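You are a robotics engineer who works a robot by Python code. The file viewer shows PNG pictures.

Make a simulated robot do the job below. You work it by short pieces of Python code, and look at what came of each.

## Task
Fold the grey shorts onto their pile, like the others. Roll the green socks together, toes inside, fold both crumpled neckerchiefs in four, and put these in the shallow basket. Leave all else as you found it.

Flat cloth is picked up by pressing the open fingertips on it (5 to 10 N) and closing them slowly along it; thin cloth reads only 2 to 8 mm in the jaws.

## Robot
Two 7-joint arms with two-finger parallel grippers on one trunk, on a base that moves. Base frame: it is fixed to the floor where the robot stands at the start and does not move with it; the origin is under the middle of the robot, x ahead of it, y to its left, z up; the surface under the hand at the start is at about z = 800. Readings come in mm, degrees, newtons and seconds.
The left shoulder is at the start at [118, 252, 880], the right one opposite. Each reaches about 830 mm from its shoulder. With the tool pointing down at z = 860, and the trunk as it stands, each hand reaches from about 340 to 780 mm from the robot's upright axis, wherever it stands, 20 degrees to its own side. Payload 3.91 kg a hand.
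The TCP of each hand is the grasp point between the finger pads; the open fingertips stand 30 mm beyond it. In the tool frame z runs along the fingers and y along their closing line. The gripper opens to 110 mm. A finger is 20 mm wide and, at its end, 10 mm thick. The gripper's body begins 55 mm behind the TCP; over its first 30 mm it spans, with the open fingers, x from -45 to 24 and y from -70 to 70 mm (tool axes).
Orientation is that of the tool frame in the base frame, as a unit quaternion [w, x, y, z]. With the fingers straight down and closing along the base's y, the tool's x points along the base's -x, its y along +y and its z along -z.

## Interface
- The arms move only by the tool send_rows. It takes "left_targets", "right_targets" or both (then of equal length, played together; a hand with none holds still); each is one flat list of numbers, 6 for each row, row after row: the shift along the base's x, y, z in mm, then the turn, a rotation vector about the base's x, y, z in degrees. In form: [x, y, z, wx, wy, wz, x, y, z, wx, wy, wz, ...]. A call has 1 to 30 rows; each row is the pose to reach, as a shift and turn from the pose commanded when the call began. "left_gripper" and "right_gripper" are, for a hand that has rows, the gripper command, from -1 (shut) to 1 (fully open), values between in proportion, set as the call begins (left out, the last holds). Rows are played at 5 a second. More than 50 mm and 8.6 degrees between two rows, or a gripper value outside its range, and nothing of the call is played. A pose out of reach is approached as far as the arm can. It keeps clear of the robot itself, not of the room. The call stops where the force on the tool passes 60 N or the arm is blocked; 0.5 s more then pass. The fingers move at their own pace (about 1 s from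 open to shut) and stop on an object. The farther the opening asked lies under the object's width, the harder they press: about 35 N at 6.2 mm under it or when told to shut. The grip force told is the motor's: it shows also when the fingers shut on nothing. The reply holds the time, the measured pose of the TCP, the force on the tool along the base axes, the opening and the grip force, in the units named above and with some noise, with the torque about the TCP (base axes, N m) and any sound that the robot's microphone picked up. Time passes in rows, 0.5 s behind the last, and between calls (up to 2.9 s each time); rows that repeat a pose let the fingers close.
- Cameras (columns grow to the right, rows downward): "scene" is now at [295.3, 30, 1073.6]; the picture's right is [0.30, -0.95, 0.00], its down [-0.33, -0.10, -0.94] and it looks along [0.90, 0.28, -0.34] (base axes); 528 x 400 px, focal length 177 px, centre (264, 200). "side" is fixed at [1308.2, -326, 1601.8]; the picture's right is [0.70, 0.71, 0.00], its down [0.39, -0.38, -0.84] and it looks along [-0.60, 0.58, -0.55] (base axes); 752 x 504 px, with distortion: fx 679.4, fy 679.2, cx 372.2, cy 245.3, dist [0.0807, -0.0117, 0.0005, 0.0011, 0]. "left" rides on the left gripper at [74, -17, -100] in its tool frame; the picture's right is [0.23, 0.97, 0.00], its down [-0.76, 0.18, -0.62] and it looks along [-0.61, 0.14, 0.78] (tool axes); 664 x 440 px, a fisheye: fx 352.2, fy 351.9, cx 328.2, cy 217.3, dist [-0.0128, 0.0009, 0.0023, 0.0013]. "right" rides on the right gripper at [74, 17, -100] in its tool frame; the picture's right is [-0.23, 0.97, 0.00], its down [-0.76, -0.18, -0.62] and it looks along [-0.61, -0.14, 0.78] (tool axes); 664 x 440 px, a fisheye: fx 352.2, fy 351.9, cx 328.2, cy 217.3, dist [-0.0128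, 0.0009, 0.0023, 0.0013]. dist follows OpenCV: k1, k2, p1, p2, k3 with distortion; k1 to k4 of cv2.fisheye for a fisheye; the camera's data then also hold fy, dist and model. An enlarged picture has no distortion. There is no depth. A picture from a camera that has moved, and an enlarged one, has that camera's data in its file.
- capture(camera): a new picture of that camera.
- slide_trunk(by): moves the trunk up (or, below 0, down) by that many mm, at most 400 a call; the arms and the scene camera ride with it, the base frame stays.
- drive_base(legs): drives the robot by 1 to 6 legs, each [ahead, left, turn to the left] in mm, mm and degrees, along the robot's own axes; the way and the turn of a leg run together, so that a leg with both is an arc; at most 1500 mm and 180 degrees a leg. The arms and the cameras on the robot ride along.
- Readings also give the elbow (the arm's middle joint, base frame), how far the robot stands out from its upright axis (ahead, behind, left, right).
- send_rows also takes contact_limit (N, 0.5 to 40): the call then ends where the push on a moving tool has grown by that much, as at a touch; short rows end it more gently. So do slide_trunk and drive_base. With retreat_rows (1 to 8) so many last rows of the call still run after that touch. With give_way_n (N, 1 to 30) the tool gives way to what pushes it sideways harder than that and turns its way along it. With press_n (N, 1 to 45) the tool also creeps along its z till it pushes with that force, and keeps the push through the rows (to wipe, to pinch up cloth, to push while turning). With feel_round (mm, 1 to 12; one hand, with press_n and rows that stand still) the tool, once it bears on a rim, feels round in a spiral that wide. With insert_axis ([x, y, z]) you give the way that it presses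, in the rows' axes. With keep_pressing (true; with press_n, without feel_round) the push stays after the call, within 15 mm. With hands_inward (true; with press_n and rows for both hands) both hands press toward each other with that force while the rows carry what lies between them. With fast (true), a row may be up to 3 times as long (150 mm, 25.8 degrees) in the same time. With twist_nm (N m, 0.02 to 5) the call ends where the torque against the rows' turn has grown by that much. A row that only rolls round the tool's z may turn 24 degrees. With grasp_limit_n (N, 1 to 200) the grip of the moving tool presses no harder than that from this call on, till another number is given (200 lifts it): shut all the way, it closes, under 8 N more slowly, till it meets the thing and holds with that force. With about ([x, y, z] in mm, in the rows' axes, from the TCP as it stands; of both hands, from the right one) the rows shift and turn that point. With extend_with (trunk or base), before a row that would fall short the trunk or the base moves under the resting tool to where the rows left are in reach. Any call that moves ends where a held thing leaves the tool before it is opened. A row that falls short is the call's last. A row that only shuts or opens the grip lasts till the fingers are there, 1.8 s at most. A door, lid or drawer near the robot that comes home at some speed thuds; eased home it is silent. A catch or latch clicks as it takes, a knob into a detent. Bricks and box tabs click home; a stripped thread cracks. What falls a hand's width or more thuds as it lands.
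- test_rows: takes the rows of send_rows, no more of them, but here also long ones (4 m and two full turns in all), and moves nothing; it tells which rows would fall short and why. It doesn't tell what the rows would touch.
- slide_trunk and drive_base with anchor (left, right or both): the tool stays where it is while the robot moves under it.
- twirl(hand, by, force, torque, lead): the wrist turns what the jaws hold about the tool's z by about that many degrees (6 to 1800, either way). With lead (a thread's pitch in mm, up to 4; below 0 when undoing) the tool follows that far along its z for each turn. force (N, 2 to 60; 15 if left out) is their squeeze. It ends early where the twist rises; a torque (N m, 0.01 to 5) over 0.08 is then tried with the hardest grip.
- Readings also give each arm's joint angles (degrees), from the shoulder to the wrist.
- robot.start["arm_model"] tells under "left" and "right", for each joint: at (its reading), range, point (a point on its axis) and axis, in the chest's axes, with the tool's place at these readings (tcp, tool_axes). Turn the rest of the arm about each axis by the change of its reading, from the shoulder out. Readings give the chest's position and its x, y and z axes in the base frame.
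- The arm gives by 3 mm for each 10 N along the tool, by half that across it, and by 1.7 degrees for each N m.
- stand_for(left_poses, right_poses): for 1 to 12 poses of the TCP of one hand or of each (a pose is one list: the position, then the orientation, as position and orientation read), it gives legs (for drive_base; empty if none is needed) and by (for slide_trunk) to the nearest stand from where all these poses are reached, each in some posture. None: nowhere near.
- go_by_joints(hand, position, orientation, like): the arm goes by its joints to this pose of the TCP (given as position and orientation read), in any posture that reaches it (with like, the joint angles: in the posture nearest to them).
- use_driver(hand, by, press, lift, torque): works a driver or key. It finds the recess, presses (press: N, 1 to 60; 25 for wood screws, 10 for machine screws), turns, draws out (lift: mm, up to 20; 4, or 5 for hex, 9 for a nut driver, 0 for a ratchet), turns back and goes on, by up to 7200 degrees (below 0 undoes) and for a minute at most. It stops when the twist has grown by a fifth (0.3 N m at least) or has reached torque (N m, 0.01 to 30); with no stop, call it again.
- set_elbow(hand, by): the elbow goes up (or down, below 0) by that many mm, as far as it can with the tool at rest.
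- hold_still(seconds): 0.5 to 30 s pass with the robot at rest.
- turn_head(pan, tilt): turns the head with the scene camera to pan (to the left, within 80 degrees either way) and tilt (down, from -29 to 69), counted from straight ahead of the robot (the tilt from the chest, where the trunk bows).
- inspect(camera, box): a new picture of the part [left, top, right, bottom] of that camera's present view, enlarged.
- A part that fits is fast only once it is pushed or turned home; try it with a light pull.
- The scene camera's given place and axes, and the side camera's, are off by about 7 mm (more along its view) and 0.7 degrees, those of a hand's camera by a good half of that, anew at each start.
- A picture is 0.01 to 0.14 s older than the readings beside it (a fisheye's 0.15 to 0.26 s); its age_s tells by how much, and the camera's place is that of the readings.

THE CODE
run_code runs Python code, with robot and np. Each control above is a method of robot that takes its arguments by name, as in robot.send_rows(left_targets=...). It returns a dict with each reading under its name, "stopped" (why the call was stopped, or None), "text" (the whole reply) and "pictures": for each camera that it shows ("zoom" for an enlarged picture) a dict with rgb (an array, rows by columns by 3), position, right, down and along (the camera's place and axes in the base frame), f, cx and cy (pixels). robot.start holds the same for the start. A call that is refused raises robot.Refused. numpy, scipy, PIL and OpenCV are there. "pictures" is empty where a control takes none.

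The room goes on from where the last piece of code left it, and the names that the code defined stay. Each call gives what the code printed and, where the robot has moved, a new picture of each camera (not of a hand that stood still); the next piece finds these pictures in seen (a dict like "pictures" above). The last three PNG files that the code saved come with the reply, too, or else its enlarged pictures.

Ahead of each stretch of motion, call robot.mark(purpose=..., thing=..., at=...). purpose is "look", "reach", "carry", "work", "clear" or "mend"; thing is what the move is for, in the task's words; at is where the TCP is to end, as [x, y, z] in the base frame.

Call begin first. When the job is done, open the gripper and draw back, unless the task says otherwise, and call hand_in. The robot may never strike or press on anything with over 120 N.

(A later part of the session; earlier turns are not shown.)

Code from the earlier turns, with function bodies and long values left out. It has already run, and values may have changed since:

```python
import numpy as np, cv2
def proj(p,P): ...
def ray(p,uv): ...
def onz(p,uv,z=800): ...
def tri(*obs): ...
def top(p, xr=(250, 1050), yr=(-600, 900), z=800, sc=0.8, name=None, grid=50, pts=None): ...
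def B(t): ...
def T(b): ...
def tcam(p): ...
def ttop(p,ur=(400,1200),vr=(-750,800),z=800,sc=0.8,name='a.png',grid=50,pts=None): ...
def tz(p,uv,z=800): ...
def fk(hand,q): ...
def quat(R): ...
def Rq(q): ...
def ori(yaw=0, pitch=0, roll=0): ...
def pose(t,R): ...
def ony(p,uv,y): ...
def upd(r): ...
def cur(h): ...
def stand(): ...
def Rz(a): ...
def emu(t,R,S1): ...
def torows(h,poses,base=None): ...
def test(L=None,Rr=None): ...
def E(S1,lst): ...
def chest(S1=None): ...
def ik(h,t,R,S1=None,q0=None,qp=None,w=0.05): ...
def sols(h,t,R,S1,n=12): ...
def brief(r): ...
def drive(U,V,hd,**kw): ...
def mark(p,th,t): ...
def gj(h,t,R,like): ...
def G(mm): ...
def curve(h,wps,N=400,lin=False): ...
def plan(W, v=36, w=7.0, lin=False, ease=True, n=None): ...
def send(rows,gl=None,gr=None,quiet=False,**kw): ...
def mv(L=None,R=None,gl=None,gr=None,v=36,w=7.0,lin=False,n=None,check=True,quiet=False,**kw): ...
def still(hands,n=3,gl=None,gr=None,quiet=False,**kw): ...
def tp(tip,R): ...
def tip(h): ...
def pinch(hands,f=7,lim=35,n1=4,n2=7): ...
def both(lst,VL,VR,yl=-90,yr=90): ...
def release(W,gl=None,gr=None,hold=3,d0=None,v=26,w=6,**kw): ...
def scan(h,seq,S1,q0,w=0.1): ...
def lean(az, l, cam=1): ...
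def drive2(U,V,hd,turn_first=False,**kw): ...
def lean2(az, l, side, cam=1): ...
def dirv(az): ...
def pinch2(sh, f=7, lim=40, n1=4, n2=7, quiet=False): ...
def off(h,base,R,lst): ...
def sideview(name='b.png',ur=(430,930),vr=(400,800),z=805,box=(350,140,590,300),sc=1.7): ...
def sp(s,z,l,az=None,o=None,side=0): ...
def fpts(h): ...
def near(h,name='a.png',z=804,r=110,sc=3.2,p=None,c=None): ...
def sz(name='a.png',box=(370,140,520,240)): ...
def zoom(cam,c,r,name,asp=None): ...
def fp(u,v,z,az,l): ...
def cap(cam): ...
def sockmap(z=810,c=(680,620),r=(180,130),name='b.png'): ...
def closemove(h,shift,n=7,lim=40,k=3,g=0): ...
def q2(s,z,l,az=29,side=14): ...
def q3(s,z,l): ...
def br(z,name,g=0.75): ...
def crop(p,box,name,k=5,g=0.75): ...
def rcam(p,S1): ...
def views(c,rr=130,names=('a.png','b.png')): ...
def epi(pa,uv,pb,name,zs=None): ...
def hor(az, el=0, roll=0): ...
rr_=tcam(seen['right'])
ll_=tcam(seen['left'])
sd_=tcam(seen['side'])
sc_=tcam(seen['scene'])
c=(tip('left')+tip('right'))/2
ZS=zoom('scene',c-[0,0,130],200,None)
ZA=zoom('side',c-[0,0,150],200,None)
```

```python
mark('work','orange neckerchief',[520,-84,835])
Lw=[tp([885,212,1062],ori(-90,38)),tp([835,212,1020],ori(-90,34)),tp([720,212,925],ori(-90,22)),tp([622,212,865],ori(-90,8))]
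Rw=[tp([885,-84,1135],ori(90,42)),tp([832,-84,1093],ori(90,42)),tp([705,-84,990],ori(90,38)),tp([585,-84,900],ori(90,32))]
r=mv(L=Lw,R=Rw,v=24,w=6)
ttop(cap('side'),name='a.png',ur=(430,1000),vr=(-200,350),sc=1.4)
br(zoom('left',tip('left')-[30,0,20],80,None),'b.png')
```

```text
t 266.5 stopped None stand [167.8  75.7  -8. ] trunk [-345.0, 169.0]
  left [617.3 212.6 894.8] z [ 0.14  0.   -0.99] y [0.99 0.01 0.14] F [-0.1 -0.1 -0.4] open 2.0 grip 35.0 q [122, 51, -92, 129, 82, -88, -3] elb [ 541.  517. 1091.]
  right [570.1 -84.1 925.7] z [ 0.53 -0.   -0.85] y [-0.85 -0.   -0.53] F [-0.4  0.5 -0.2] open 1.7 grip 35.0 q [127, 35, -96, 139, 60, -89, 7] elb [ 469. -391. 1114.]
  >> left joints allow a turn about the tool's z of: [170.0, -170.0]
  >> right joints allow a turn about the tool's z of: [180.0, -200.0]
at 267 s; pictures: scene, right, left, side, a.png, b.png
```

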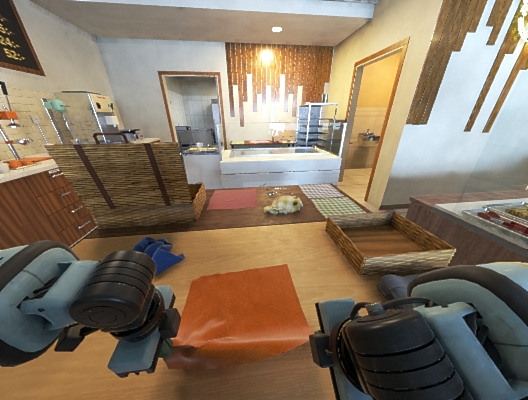

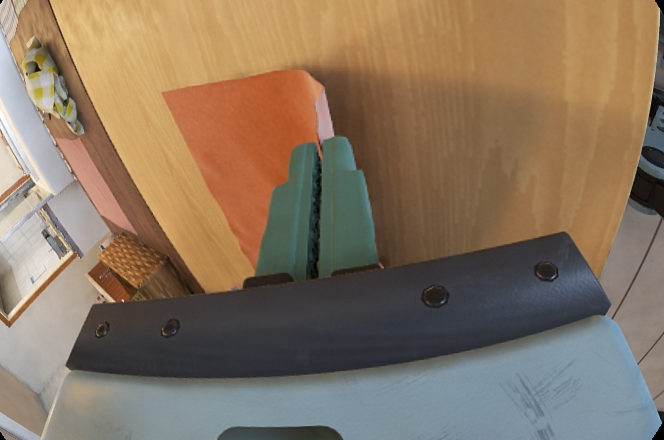

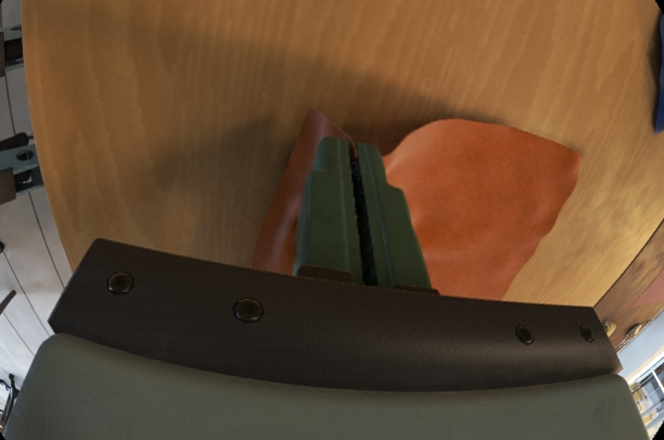

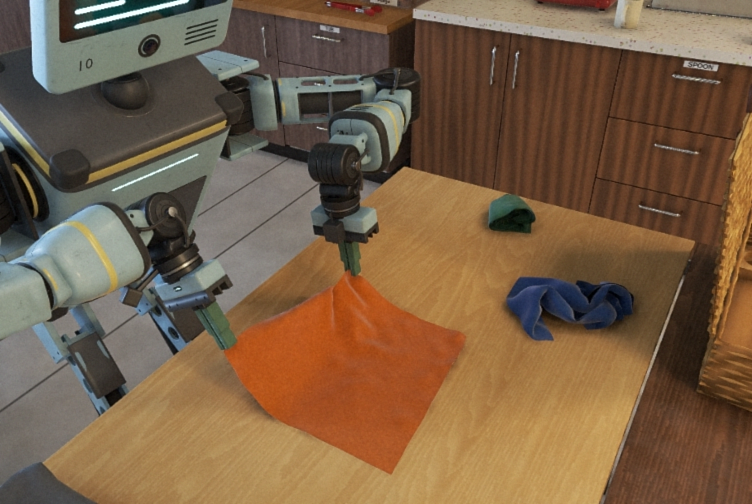

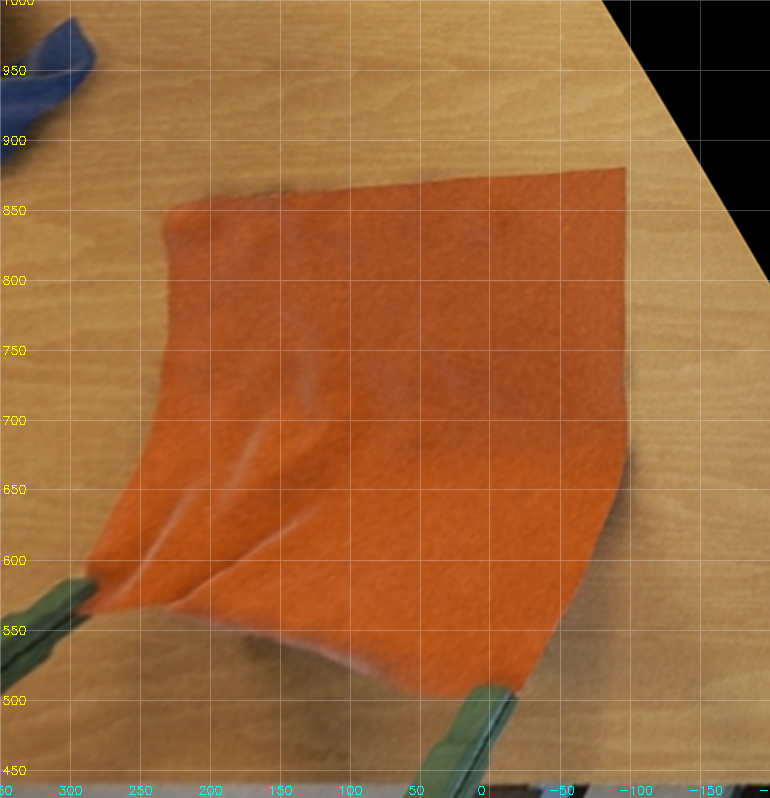

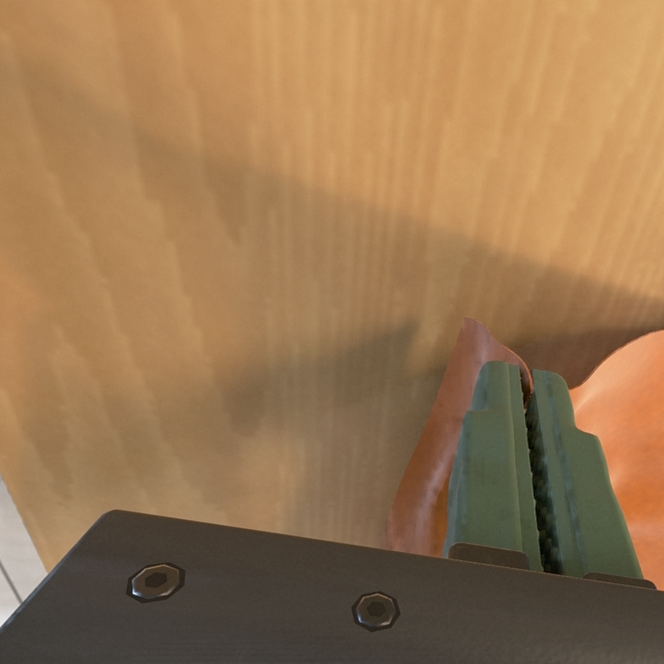

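```python
r=mv(L=[tp([616,212,850],ori(-90,-22)),tp([620,212,822],ori(-90,-32))],R=[tp([560,-88,850],ori(90,18)),tp([548,-92,822],ori(90,10))],v=14,w=7,quiet=True)
mark('clear','orange neckerchief',[570,195,900])
r=release({'left':[tp([628,214,850],ori(-95,-25)),tp([580,200,885],ori(-125,0))]},gl=30,hold=2,v=20,w=8)
ttop(cap('side'),name='a.png',ur=(430,1000),vr=(-200,350),sc=1.4)
near('left',p=cap('left'),z=801,r=120,sc=3,name='b.png')
```

```text
t 272.0 stopped None stand [167.8  75.7  -8. ] trunk [-345.0, 169.0]
  left [580.4 200.1 915.5] z [ 0. -0. -1.] y [ 0.82 -0.57  0.  ] F [-0.2  0.1 -0.2] open 30.0 grip 0.1 q [122, 49, -86, 130, 93, -93, -35] elb [ 548.  506. 1089.]
  right [542.8 -92.1 851.8] z [ 0.18  0.   -0.98] y [-0.98 -0.   -0.18] F [-0.4 -0.1  0. ] open 1.7 grip 35.6 q [120, 36, -98, 131, 74, -83, -1] elb [ 466. -396. 1075.]
  >> left joints allow a turn about the tool's z of: [130.0, -210.0]
at 272 s; pictures: scene, right, left, side, a.png, b.png
```

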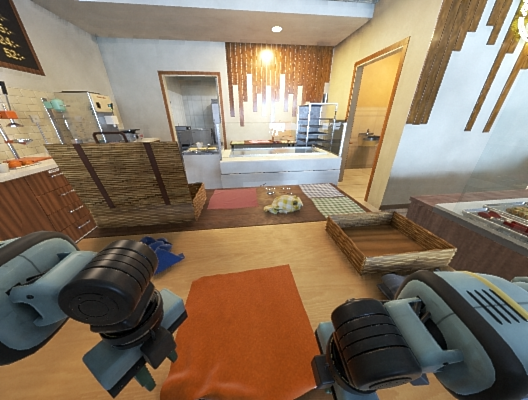

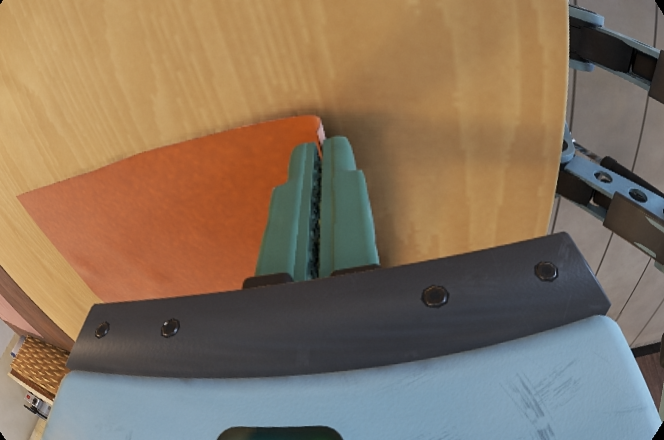

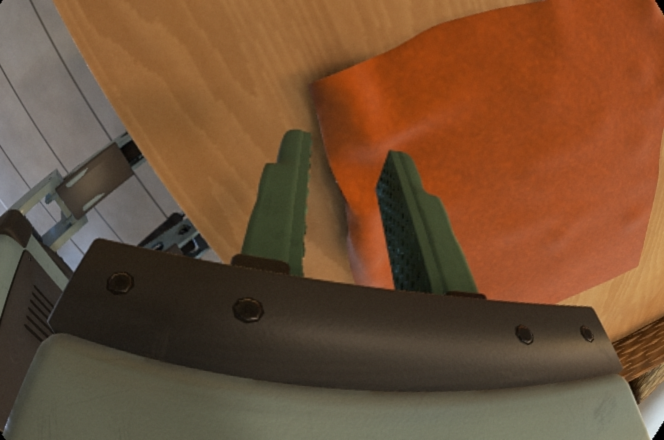

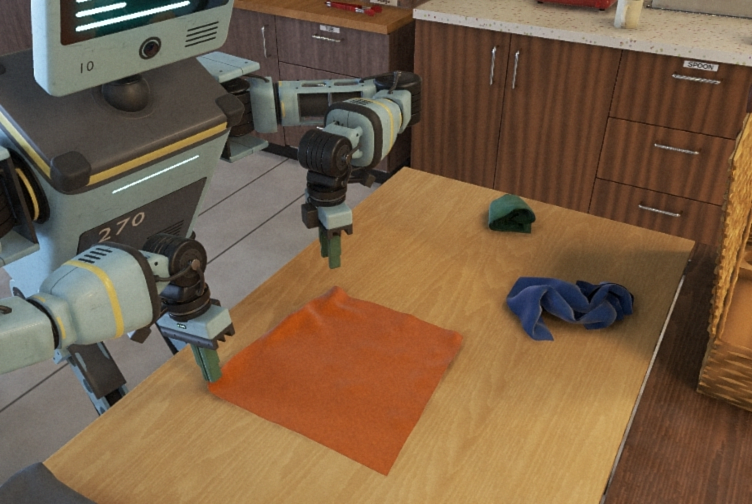

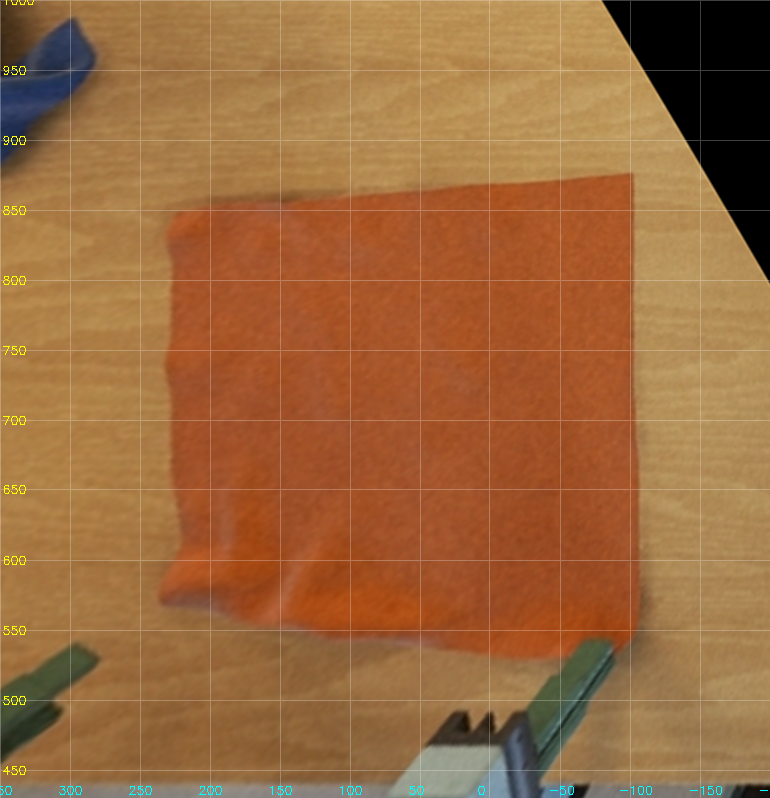

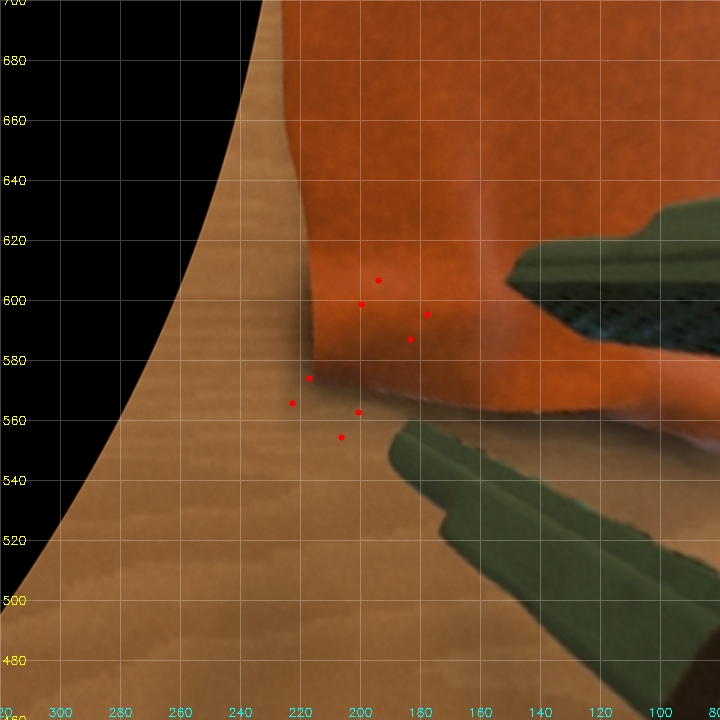

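```python
cc=np.array([580,205,808.])
br(zoom('left',cc,55,None),'a.png',0.7);br(zoom('side',cc,60,None),'b.png',0.9);br(zoom('scene',cc+[15,-30,0],70,None),'c.png',0.7)
```

```text
at 272 s; pictures: a.png, b.png, c.png
```

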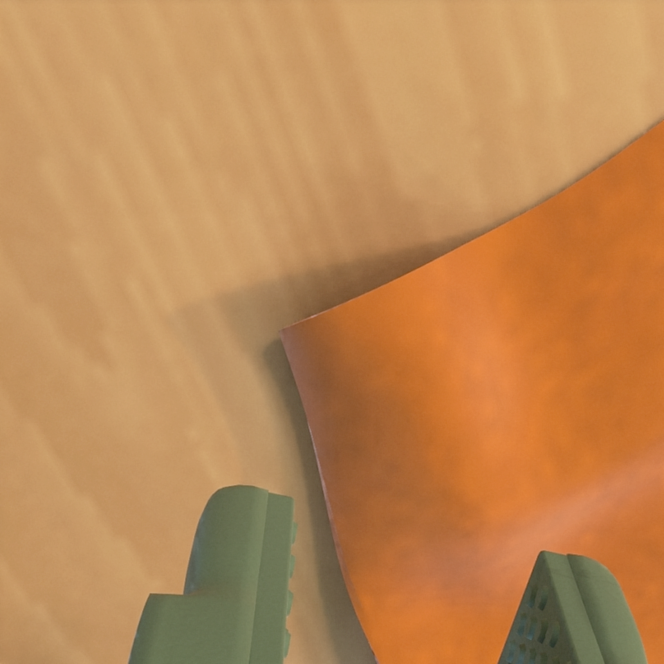

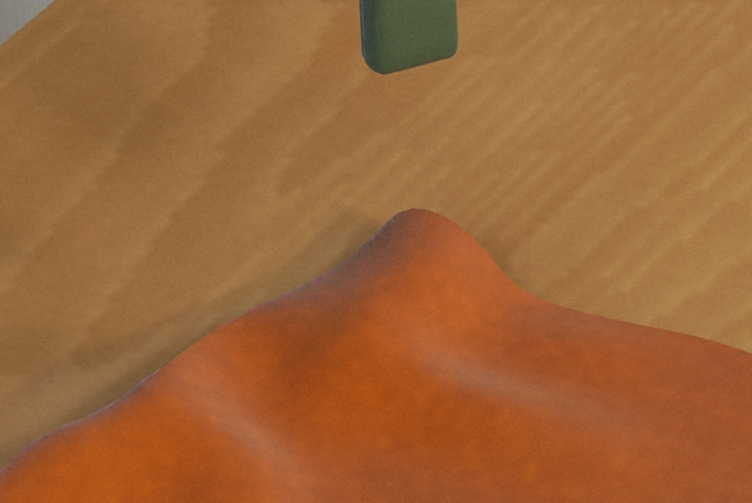

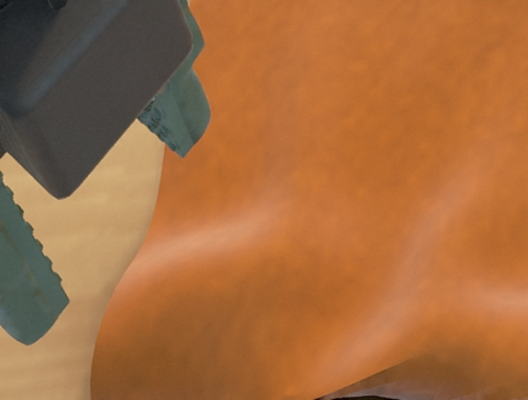

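```python
import inspect as _i
print(cur('left'),cur('right'),stand())
ps=cap('side'); pl=cap('left'); pr=cap('right'); psc=cap('scene')
from PIL import Image
ttop(ps,(420,1150),(-200,760),802,1.0,'a.png')
Image.fromarray(pl['rgb']).save('b.png')
Image.fromarray(psc['rgb']).resize((1056,800)).save('c.png')
```

```text
(array([580.36740241, 200.10839118, 915.5       ]), array([[ 0.34120479,  0.93998828,  0.00114773],
       [ 0.93998828, -0.34120279, -0.00163761],
       [-0.00114773,  0.00163761, -0.999998  ]])) (array([542.75312621, -92.11353857, 851.8       ]), array([[ 0.26060948, -0.95067865,  0.16820465],
       [-0.96543688, -0.25593857,  0.04926539],
       [-0.00378549, -0.17523   , -0.98452025]])) [167.82273091  75.74523742  -8.        ]
at 272 s; pictures: a.png, b.png, c.png
```

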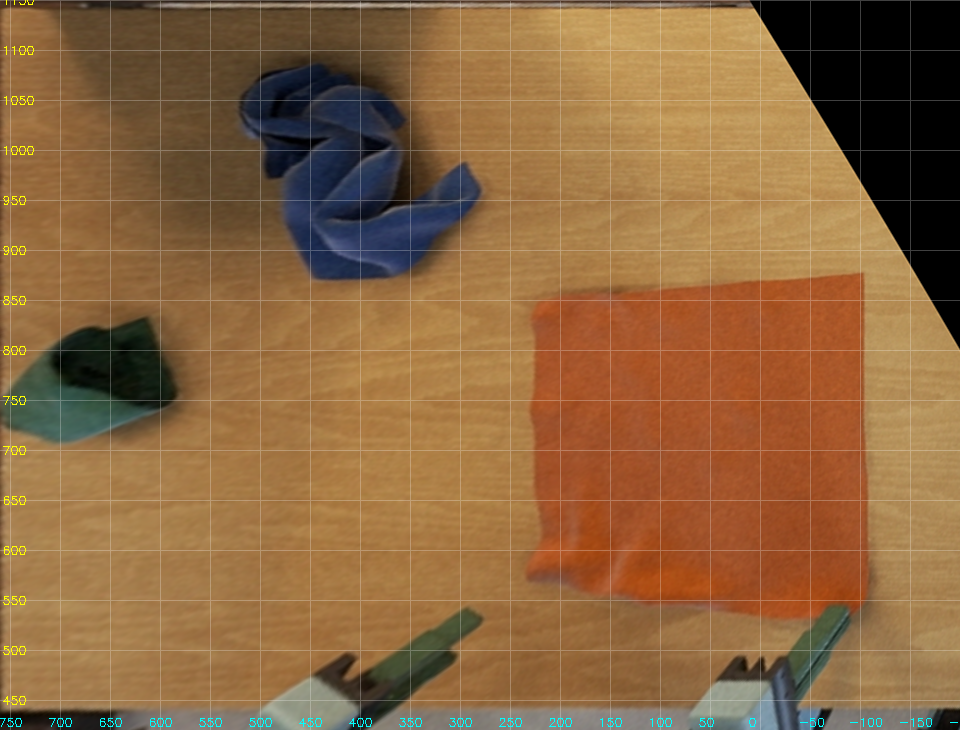

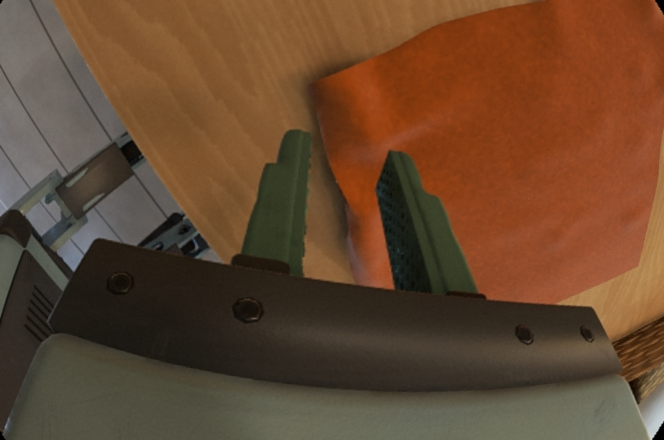

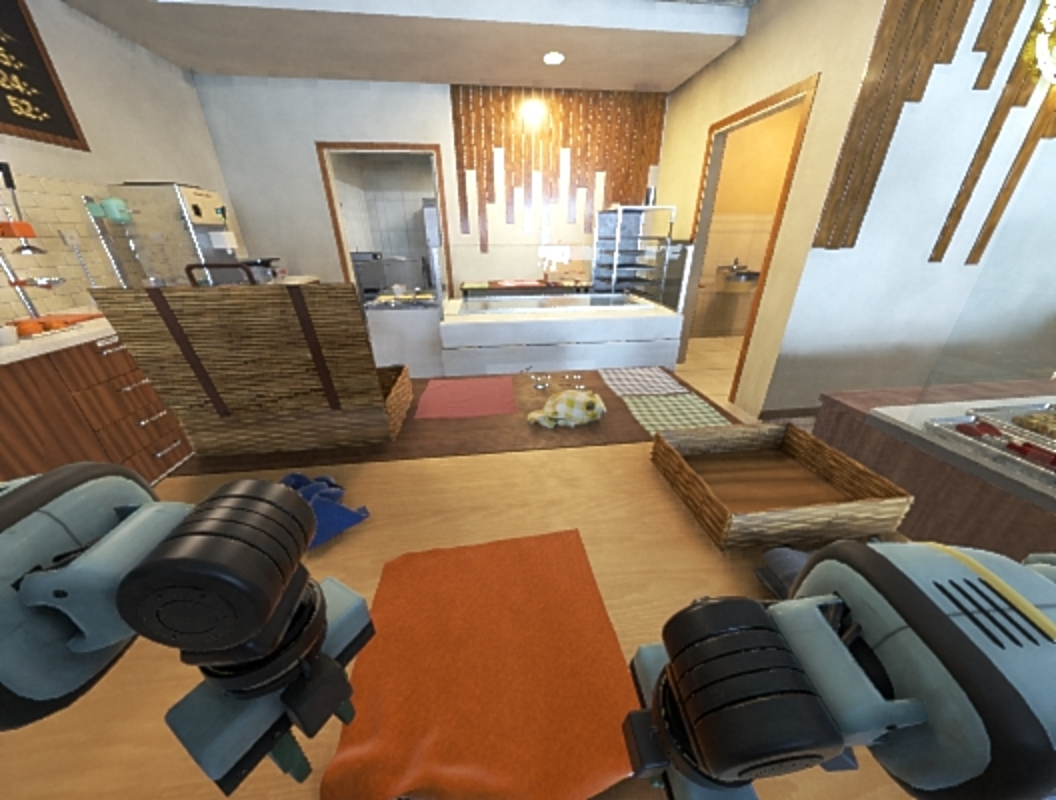

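```python
near('left',name='a.png',p=pl,z=804,r=130,sc=3.0)
import cv2
print(tz(ps,(376,252)))
def proj(p,Pt):
    X=B(np.array(Pt,float))-np.array(p['position']); 
    x=X@np.array(p['right']);y=X@np.array(p['down']);z=X@np.array(p['along'])
    return x/z*p['f']+p['cx'], y/z*p['f']+p['cy']
c=proj(ps,(570,190,805)); print(c)
z=zoom('side',c,60,'b.png')
z2=zoom('left',(350,130),90,'c.png')
```

```text
[[578.9 378.2 800. ]]
(np.float64(322.50512709933486), np.float64(295.63947387058306))
Traceback (most recent call last):
  File "code103", line 10, in <module>
    z=zoom('side',c,60,'b.png')
  File "code48", line 4, in zoom
    uv=proj(tcam(p),[c])[0];d=np.linalg.norm(np.asarray(c)-T(p['position']));H,W=p['rgb'].shape[:2]
       ~~~~^^^^^^^^^^^^^
  File "code103", line 6, in proj
    X=B(np.array(Pt,float))-np.array(p['position']);
      ~^^^^^^^^^^^^^^^^^^^^
  File "code6", line 4, in B
    def B(t): return np.asarray(t,float)@RT.T
                     ~~~~~~~~~~~~~~~~~~~^~~~~
ValueError: matmul: Input operand 1 has a mismatch in its core dimension 0, with gufunc signature (n?,k),(k,m?)->(n?,m?) (size 3 is different from 2)
at 272 s; pictures: a.png
```

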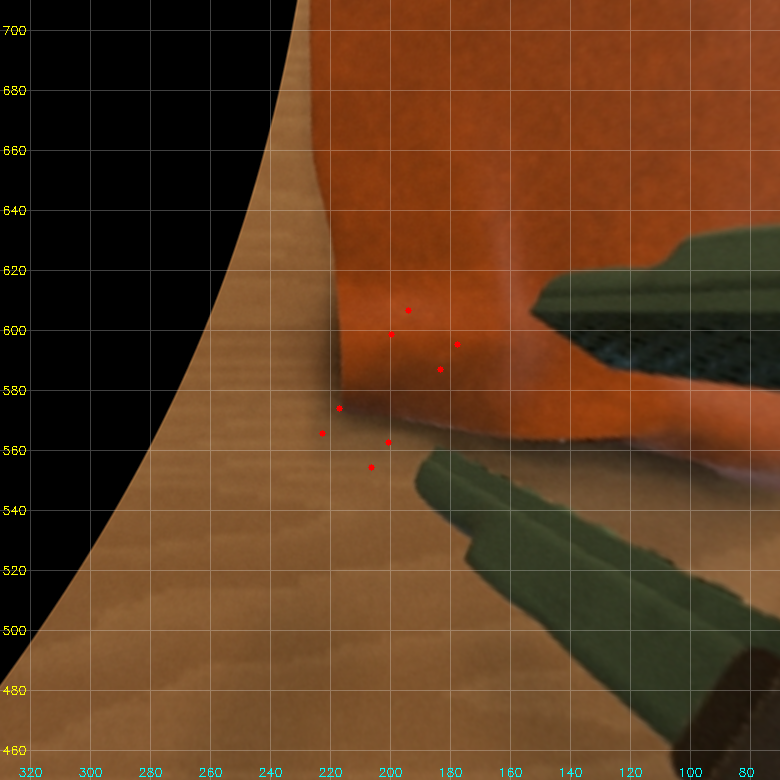

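```python
print({k:(v if k!='rgb' else v.shape) for k,v in tcam(pl).items()})
print({k:(v if k!='rgb' else v.shape) for k,v in tcam(ps).items()})
import types
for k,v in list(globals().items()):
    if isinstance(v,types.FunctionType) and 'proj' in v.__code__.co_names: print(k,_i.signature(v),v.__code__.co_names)
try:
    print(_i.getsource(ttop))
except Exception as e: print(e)
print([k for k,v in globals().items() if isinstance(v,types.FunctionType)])
```

```text
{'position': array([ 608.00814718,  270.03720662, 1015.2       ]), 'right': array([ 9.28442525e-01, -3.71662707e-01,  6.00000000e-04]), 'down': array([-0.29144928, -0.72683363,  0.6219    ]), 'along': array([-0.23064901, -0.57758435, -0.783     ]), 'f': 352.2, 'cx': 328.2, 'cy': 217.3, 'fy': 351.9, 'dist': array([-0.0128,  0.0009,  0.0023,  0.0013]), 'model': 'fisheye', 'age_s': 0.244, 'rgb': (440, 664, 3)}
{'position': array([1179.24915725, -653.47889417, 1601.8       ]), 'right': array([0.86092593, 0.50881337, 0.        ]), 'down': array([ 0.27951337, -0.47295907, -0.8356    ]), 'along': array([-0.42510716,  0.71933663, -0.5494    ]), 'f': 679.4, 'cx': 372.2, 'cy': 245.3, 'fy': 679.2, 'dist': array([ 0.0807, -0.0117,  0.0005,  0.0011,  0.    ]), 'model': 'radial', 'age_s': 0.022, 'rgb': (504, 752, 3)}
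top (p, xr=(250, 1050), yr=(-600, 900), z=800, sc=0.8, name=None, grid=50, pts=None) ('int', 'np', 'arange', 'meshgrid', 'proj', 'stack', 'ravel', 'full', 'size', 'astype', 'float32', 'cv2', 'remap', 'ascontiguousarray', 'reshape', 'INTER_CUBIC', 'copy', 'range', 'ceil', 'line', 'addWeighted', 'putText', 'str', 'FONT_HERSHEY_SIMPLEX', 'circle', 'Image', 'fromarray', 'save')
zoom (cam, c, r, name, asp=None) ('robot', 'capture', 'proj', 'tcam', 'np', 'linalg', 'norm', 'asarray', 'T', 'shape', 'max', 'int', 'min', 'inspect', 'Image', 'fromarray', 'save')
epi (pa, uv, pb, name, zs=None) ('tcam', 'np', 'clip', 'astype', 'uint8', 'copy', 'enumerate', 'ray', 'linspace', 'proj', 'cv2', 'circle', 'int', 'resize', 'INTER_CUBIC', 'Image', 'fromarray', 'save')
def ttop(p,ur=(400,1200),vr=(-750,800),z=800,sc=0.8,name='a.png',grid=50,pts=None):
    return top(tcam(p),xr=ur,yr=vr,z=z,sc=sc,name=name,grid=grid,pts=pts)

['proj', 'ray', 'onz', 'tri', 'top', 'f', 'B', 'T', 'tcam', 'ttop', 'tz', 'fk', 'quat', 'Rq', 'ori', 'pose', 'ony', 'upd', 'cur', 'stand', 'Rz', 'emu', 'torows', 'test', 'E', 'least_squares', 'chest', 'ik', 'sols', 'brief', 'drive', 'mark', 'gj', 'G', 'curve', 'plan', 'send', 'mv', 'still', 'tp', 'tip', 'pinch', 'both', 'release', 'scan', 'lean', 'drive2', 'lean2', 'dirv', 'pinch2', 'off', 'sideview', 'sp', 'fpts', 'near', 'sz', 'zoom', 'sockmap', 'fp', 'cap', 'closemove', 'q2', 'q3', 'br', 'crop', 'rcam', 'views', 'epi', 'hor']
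at 272 s; pictures: none, as the robot has not moved
```

```python
def proj(p,P):
    P=np.atleast_2d(np.asarray(P,float))
    A=np.stack([p['right'],p['down'],p['along']]).astype(float)
    X=(P-np.asarray(p['position'],float))@np.linalg.inv(A)
    f=p['f'];fy=p.get('fy',f);m=p.get('model')
    if m=='fisheye':
        k=p['dist'];r=np.hypot(X[:,0],X[:,1]);th=np.arctan2(r,X[:,2])
        td=th*(1+k[0]*th**2+k[1]*th**4+k[2]*th**6+k[3]*th**8);s=td/np.maximum(r,1e-9)
        u=X[:,0]*s;v=X[:,1]*s
    else:
        zz=np.maximum(X[:,2],1e-6);u=X[:,0]/zz;v=X[:,1]/zz
        if m=='radial':
            k1,k2,p1,p2,k3=p['dist'];r2=np.minimum(u*u+v*v,3);c=1+k1*r2+k2*r2**2+k3*r2**3
            u,v=u*c+2*p1*u*v+p2*(r2+2*u*u),v*c+p1*(r2+2*v*v)+2*p2*u*v
    return np.stack([u*f+p['cx'],v*fy+p['cy']],1)
for p in (ps,pl,psc):
    print(proj(tcam(p),tz(p,(100,120))),proj(tcam(p),tz(p,(400,300))))
z=zoom('side',(580,180,805),70,'a.png')
z2=zoom('left',(580,195,805),60,'b.png')
z3=zoom('scene',(580,180,805),60,'c.png')
```

```text
[[ 99.99497384 119.9964273 ]] [[399.99815267 300.00610213]]
[[100.03229886 120.04539916]] [[399.98881614 300.0026108 ]]
[[100.00016958 119.9999983 ]] [[399.98741444 300.00434588]]
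at 272 s; pictures: a.png, b.png, c.png
```

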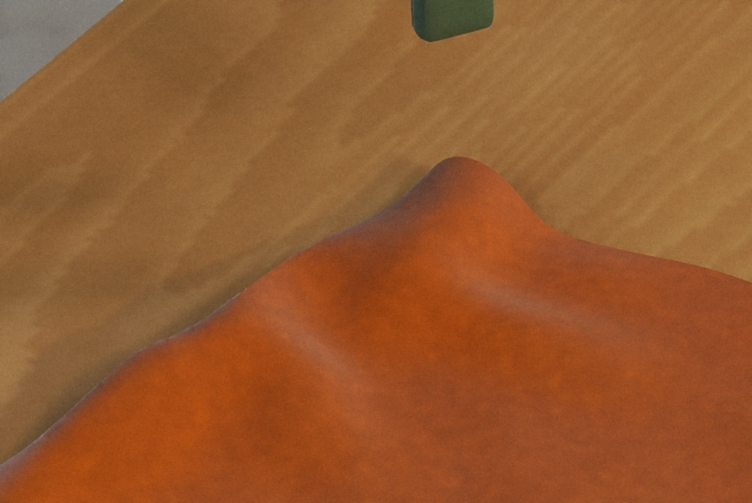

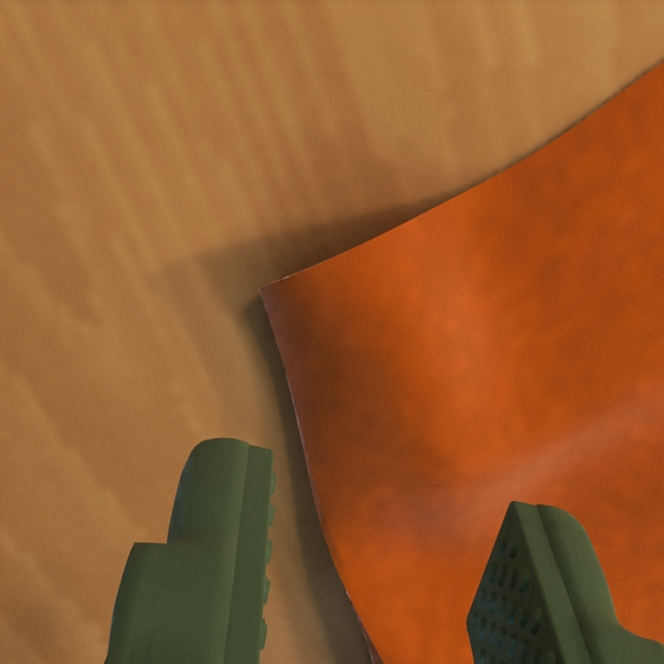

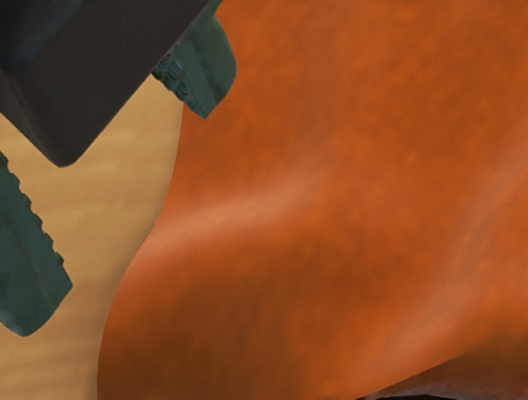

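```python
Rl=ori(-90,3)
mark('reach','orange neckerchief',[585,205,838])
r=mv(L=[tp([586,205,845],ori(-98,2)),tp([586,205,809],Rl)],gl=48,v=26)
near('left',name='a.png',p=cap('left'),z=806,r=90,sc=4)
```

```text
t 273.8 stopped None stand [167.8  75.6  -8. ] trunk [-345.0, 169.0]
  left [585.3 205.3 838.5] z [ 0.05  0.   -1.  ] y [ 1.   -0.    0.05] F [-0.2  0.1 -0.2] open 47.9 grip 0.0 q [114, 50, -93, 130, 78, -87, -1] elb [ 543.  511. 1051.]
  right [542.8 -92.1 851.9] z [ 0.18  0.   -0.98] y [-0.98 -0.   -0.18] F [-0.3 -0.1  0. ] open 1.7 grip 34.6 q [120, 36, -98, 131, 74, -83, -1] elb [ 467. -396. 1076.]
  >> left joints allow a turn about the tool's z of: [170.0, -170.0]
at 274 s; pictures: scene, left, side, a.png
```

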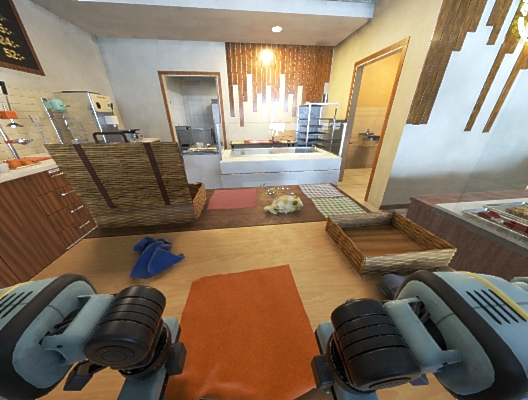

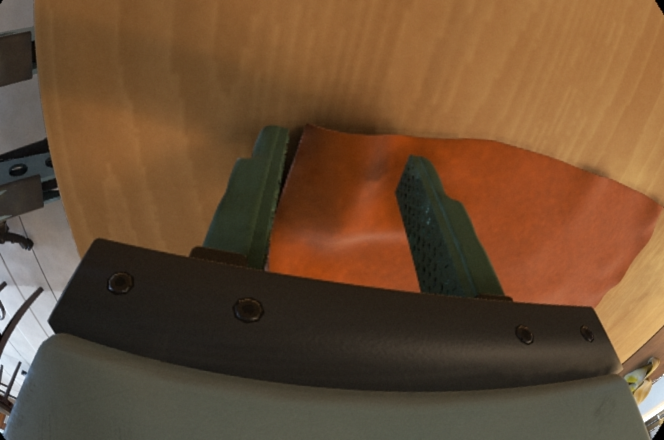

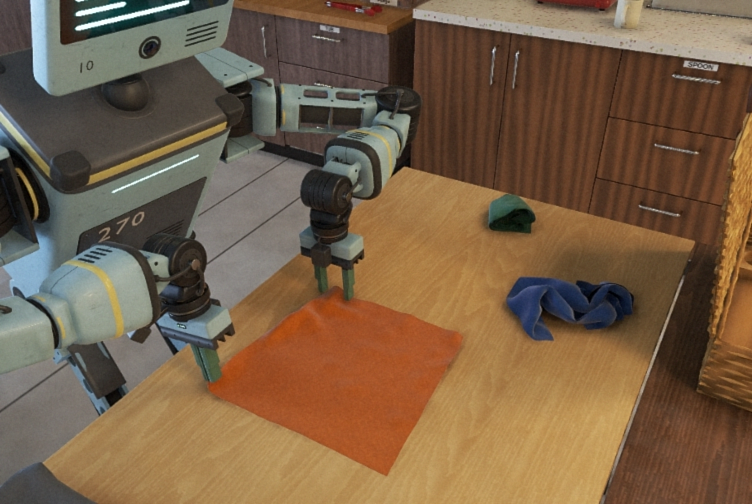

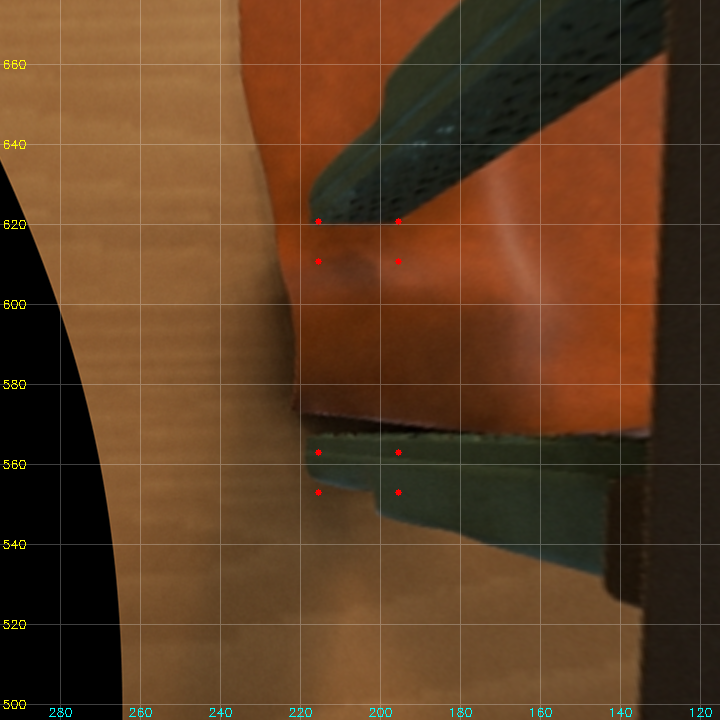

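```python
z=zoom('left',(590,212,808),35,None); br(z,'a.png',0.6)
z=zoom('side',(590,200,810),50,'b.png')
z=zoom('side',(850,215,805),50,'c.png')
```

```text
at 274 s; pictures: a.png, b.png, c.png
```

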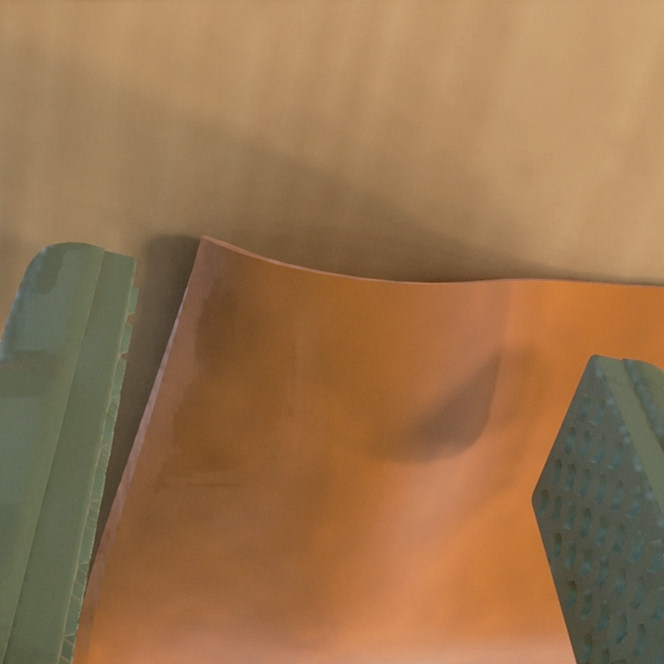

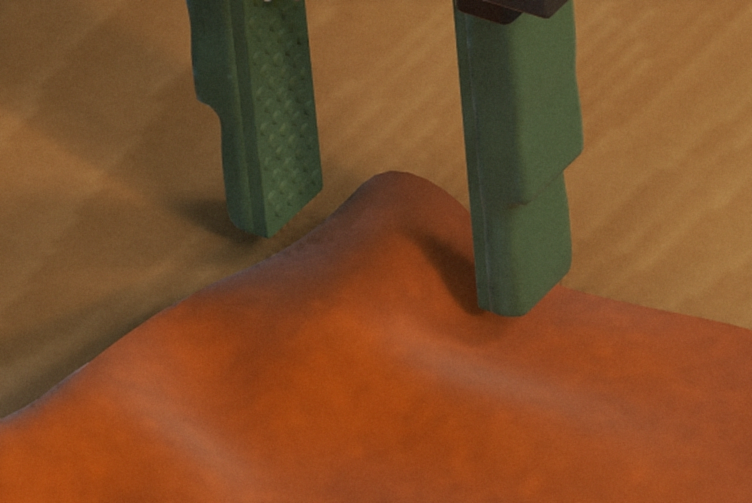

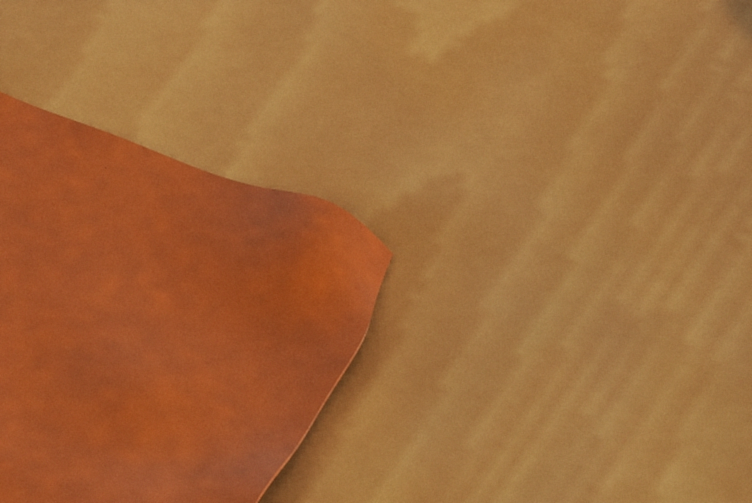

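```python
mark('work','orange neckerchief',[596,205,834])
r=pinch2({'left':[10,0,0]},f=6,n1=3,n2=7)
z=zoom('left',tip('left'),40,None); br(z,'a.png',0.6)
z=zoom('side',tip('left'),60,'b.png')
```

```text
pressed [('left', [586.1, 204.7, 803.3], 3.0)]
t 276.3 stopped None stand [167.8  75.7  -8. ] trunk [-345.0, 169.0]
  left [595.  204.7 832.2] z [ 0.05  0.01 -1.  ] y [ 1.   -0.    0.05] F [-0.6  1.   7.6] open 8.9 grip 35.1 q [113, 49, -93, 128, 77, -86, -2] elb [ 544.  509. 1048.]
  right [542.4 -92.1 851.9] z [ 0.18  0.   -0.98] y [-0.98 -0.   -0.18] F [-0.3 -0.1  0.1] open 1.7 grip 35.8 q [120, 36, -98, 131, 74, -83, -1] elb [ 467. -396. 1076.]
  >> left joints allow a turn about the tool's z of: [170.0, -180.0]
at 276 s; pictures: scene, left, side, a.png, b.png
```

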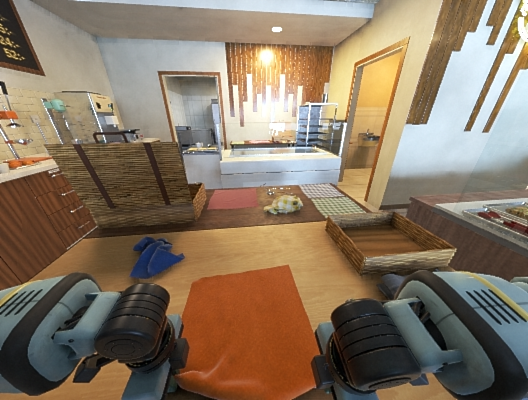

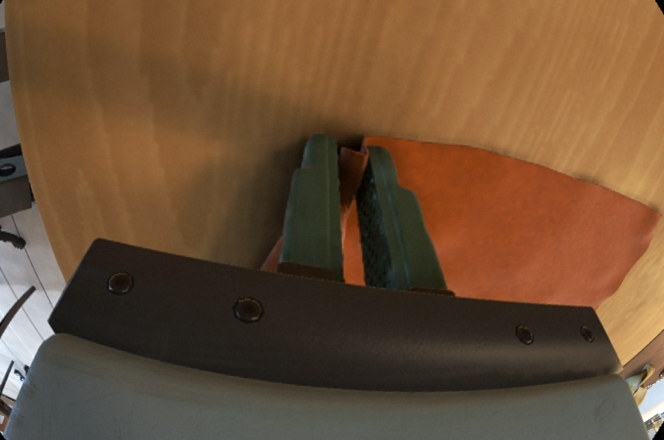

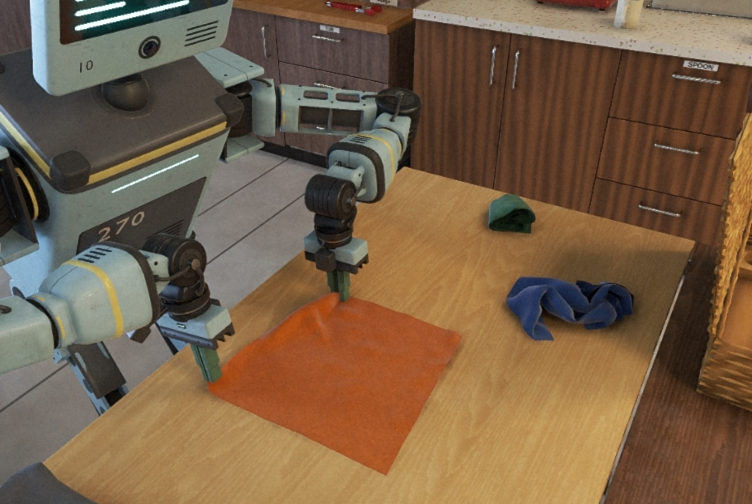

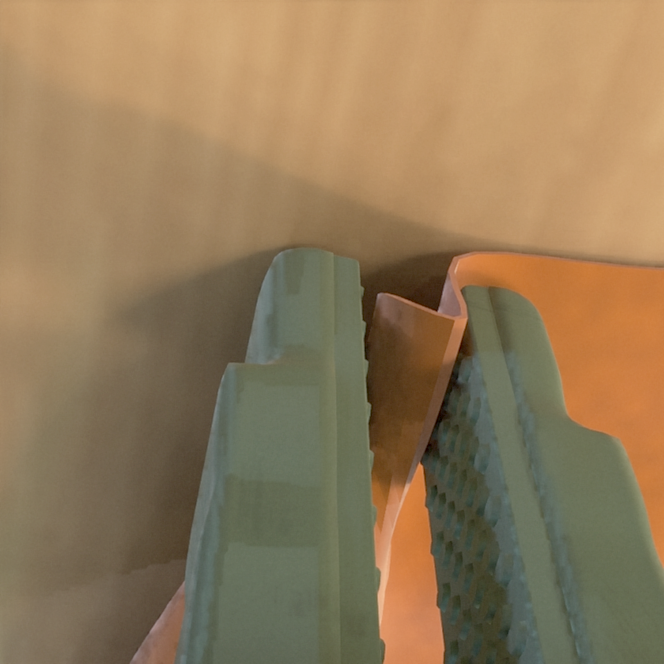

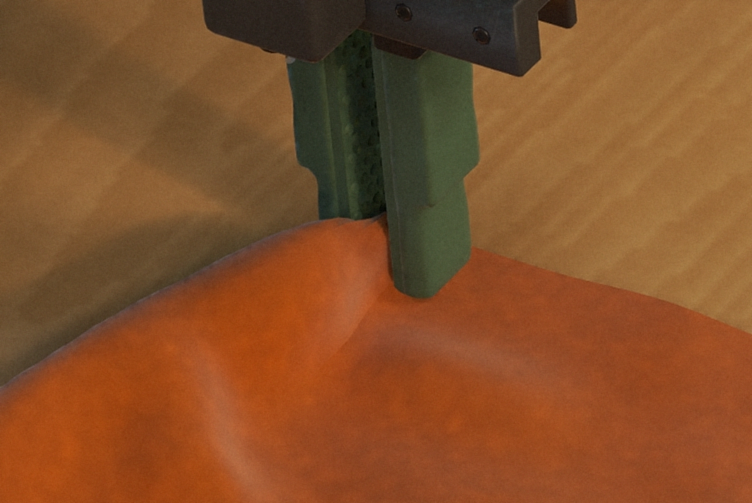

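```python
mark('work','orange neckerchief',[630,205,925])
r=mv(L=[tp([599,205,840],ori(-90,3)),tp([622,205,895],ori(-90,0))],
     R=[tp([565,-92,850],ori(90,6)),tp([622,-92,905],ori(90,0))],gl=0,v=22,grasp_limit_n=200)
ttop(cap('side'),(420,1000),(-200,400),802,1.5,'a.png')
z=zoom('left',tip('left'),50,None); br(z,'b.png',0.6)
z=zoom('right',tip('right'),50,None); br(z,'c.png',0.6)
```

```text
t 278.1 stopped None stand [167.8  75.7  -8. ] trunk [-345.0, 169.0]
  left [621.7 204.7 922.9] z [-0.01 -0.01 -1.  ] y [ 1.   -0.   -0.01] F [ 0.   0.1 -0.5] open 8.9 grip 35.0 q [121, 48, -84, 122, 94, -94, -8] elb [ 550.  505. 1086.]
  right [621.8 -92.7 934.4] z [-0.  0. -1.] y [-1. -0.  0.] F [-0.3 -0.1 -0.3] open 1.7 grip 34.7 q [127, 30, -90, 107, 96, -92, -21] elb [ 484. -369. 1113.]
  >> left joints allow a turn about the tool's z of: [160.0, -180.0]
  >> right joints allow a turn about the tool's z of: [190.0, -150.0]
at 279 s; pictures: scene, right, left, side, a.png, b.png, c.png
```

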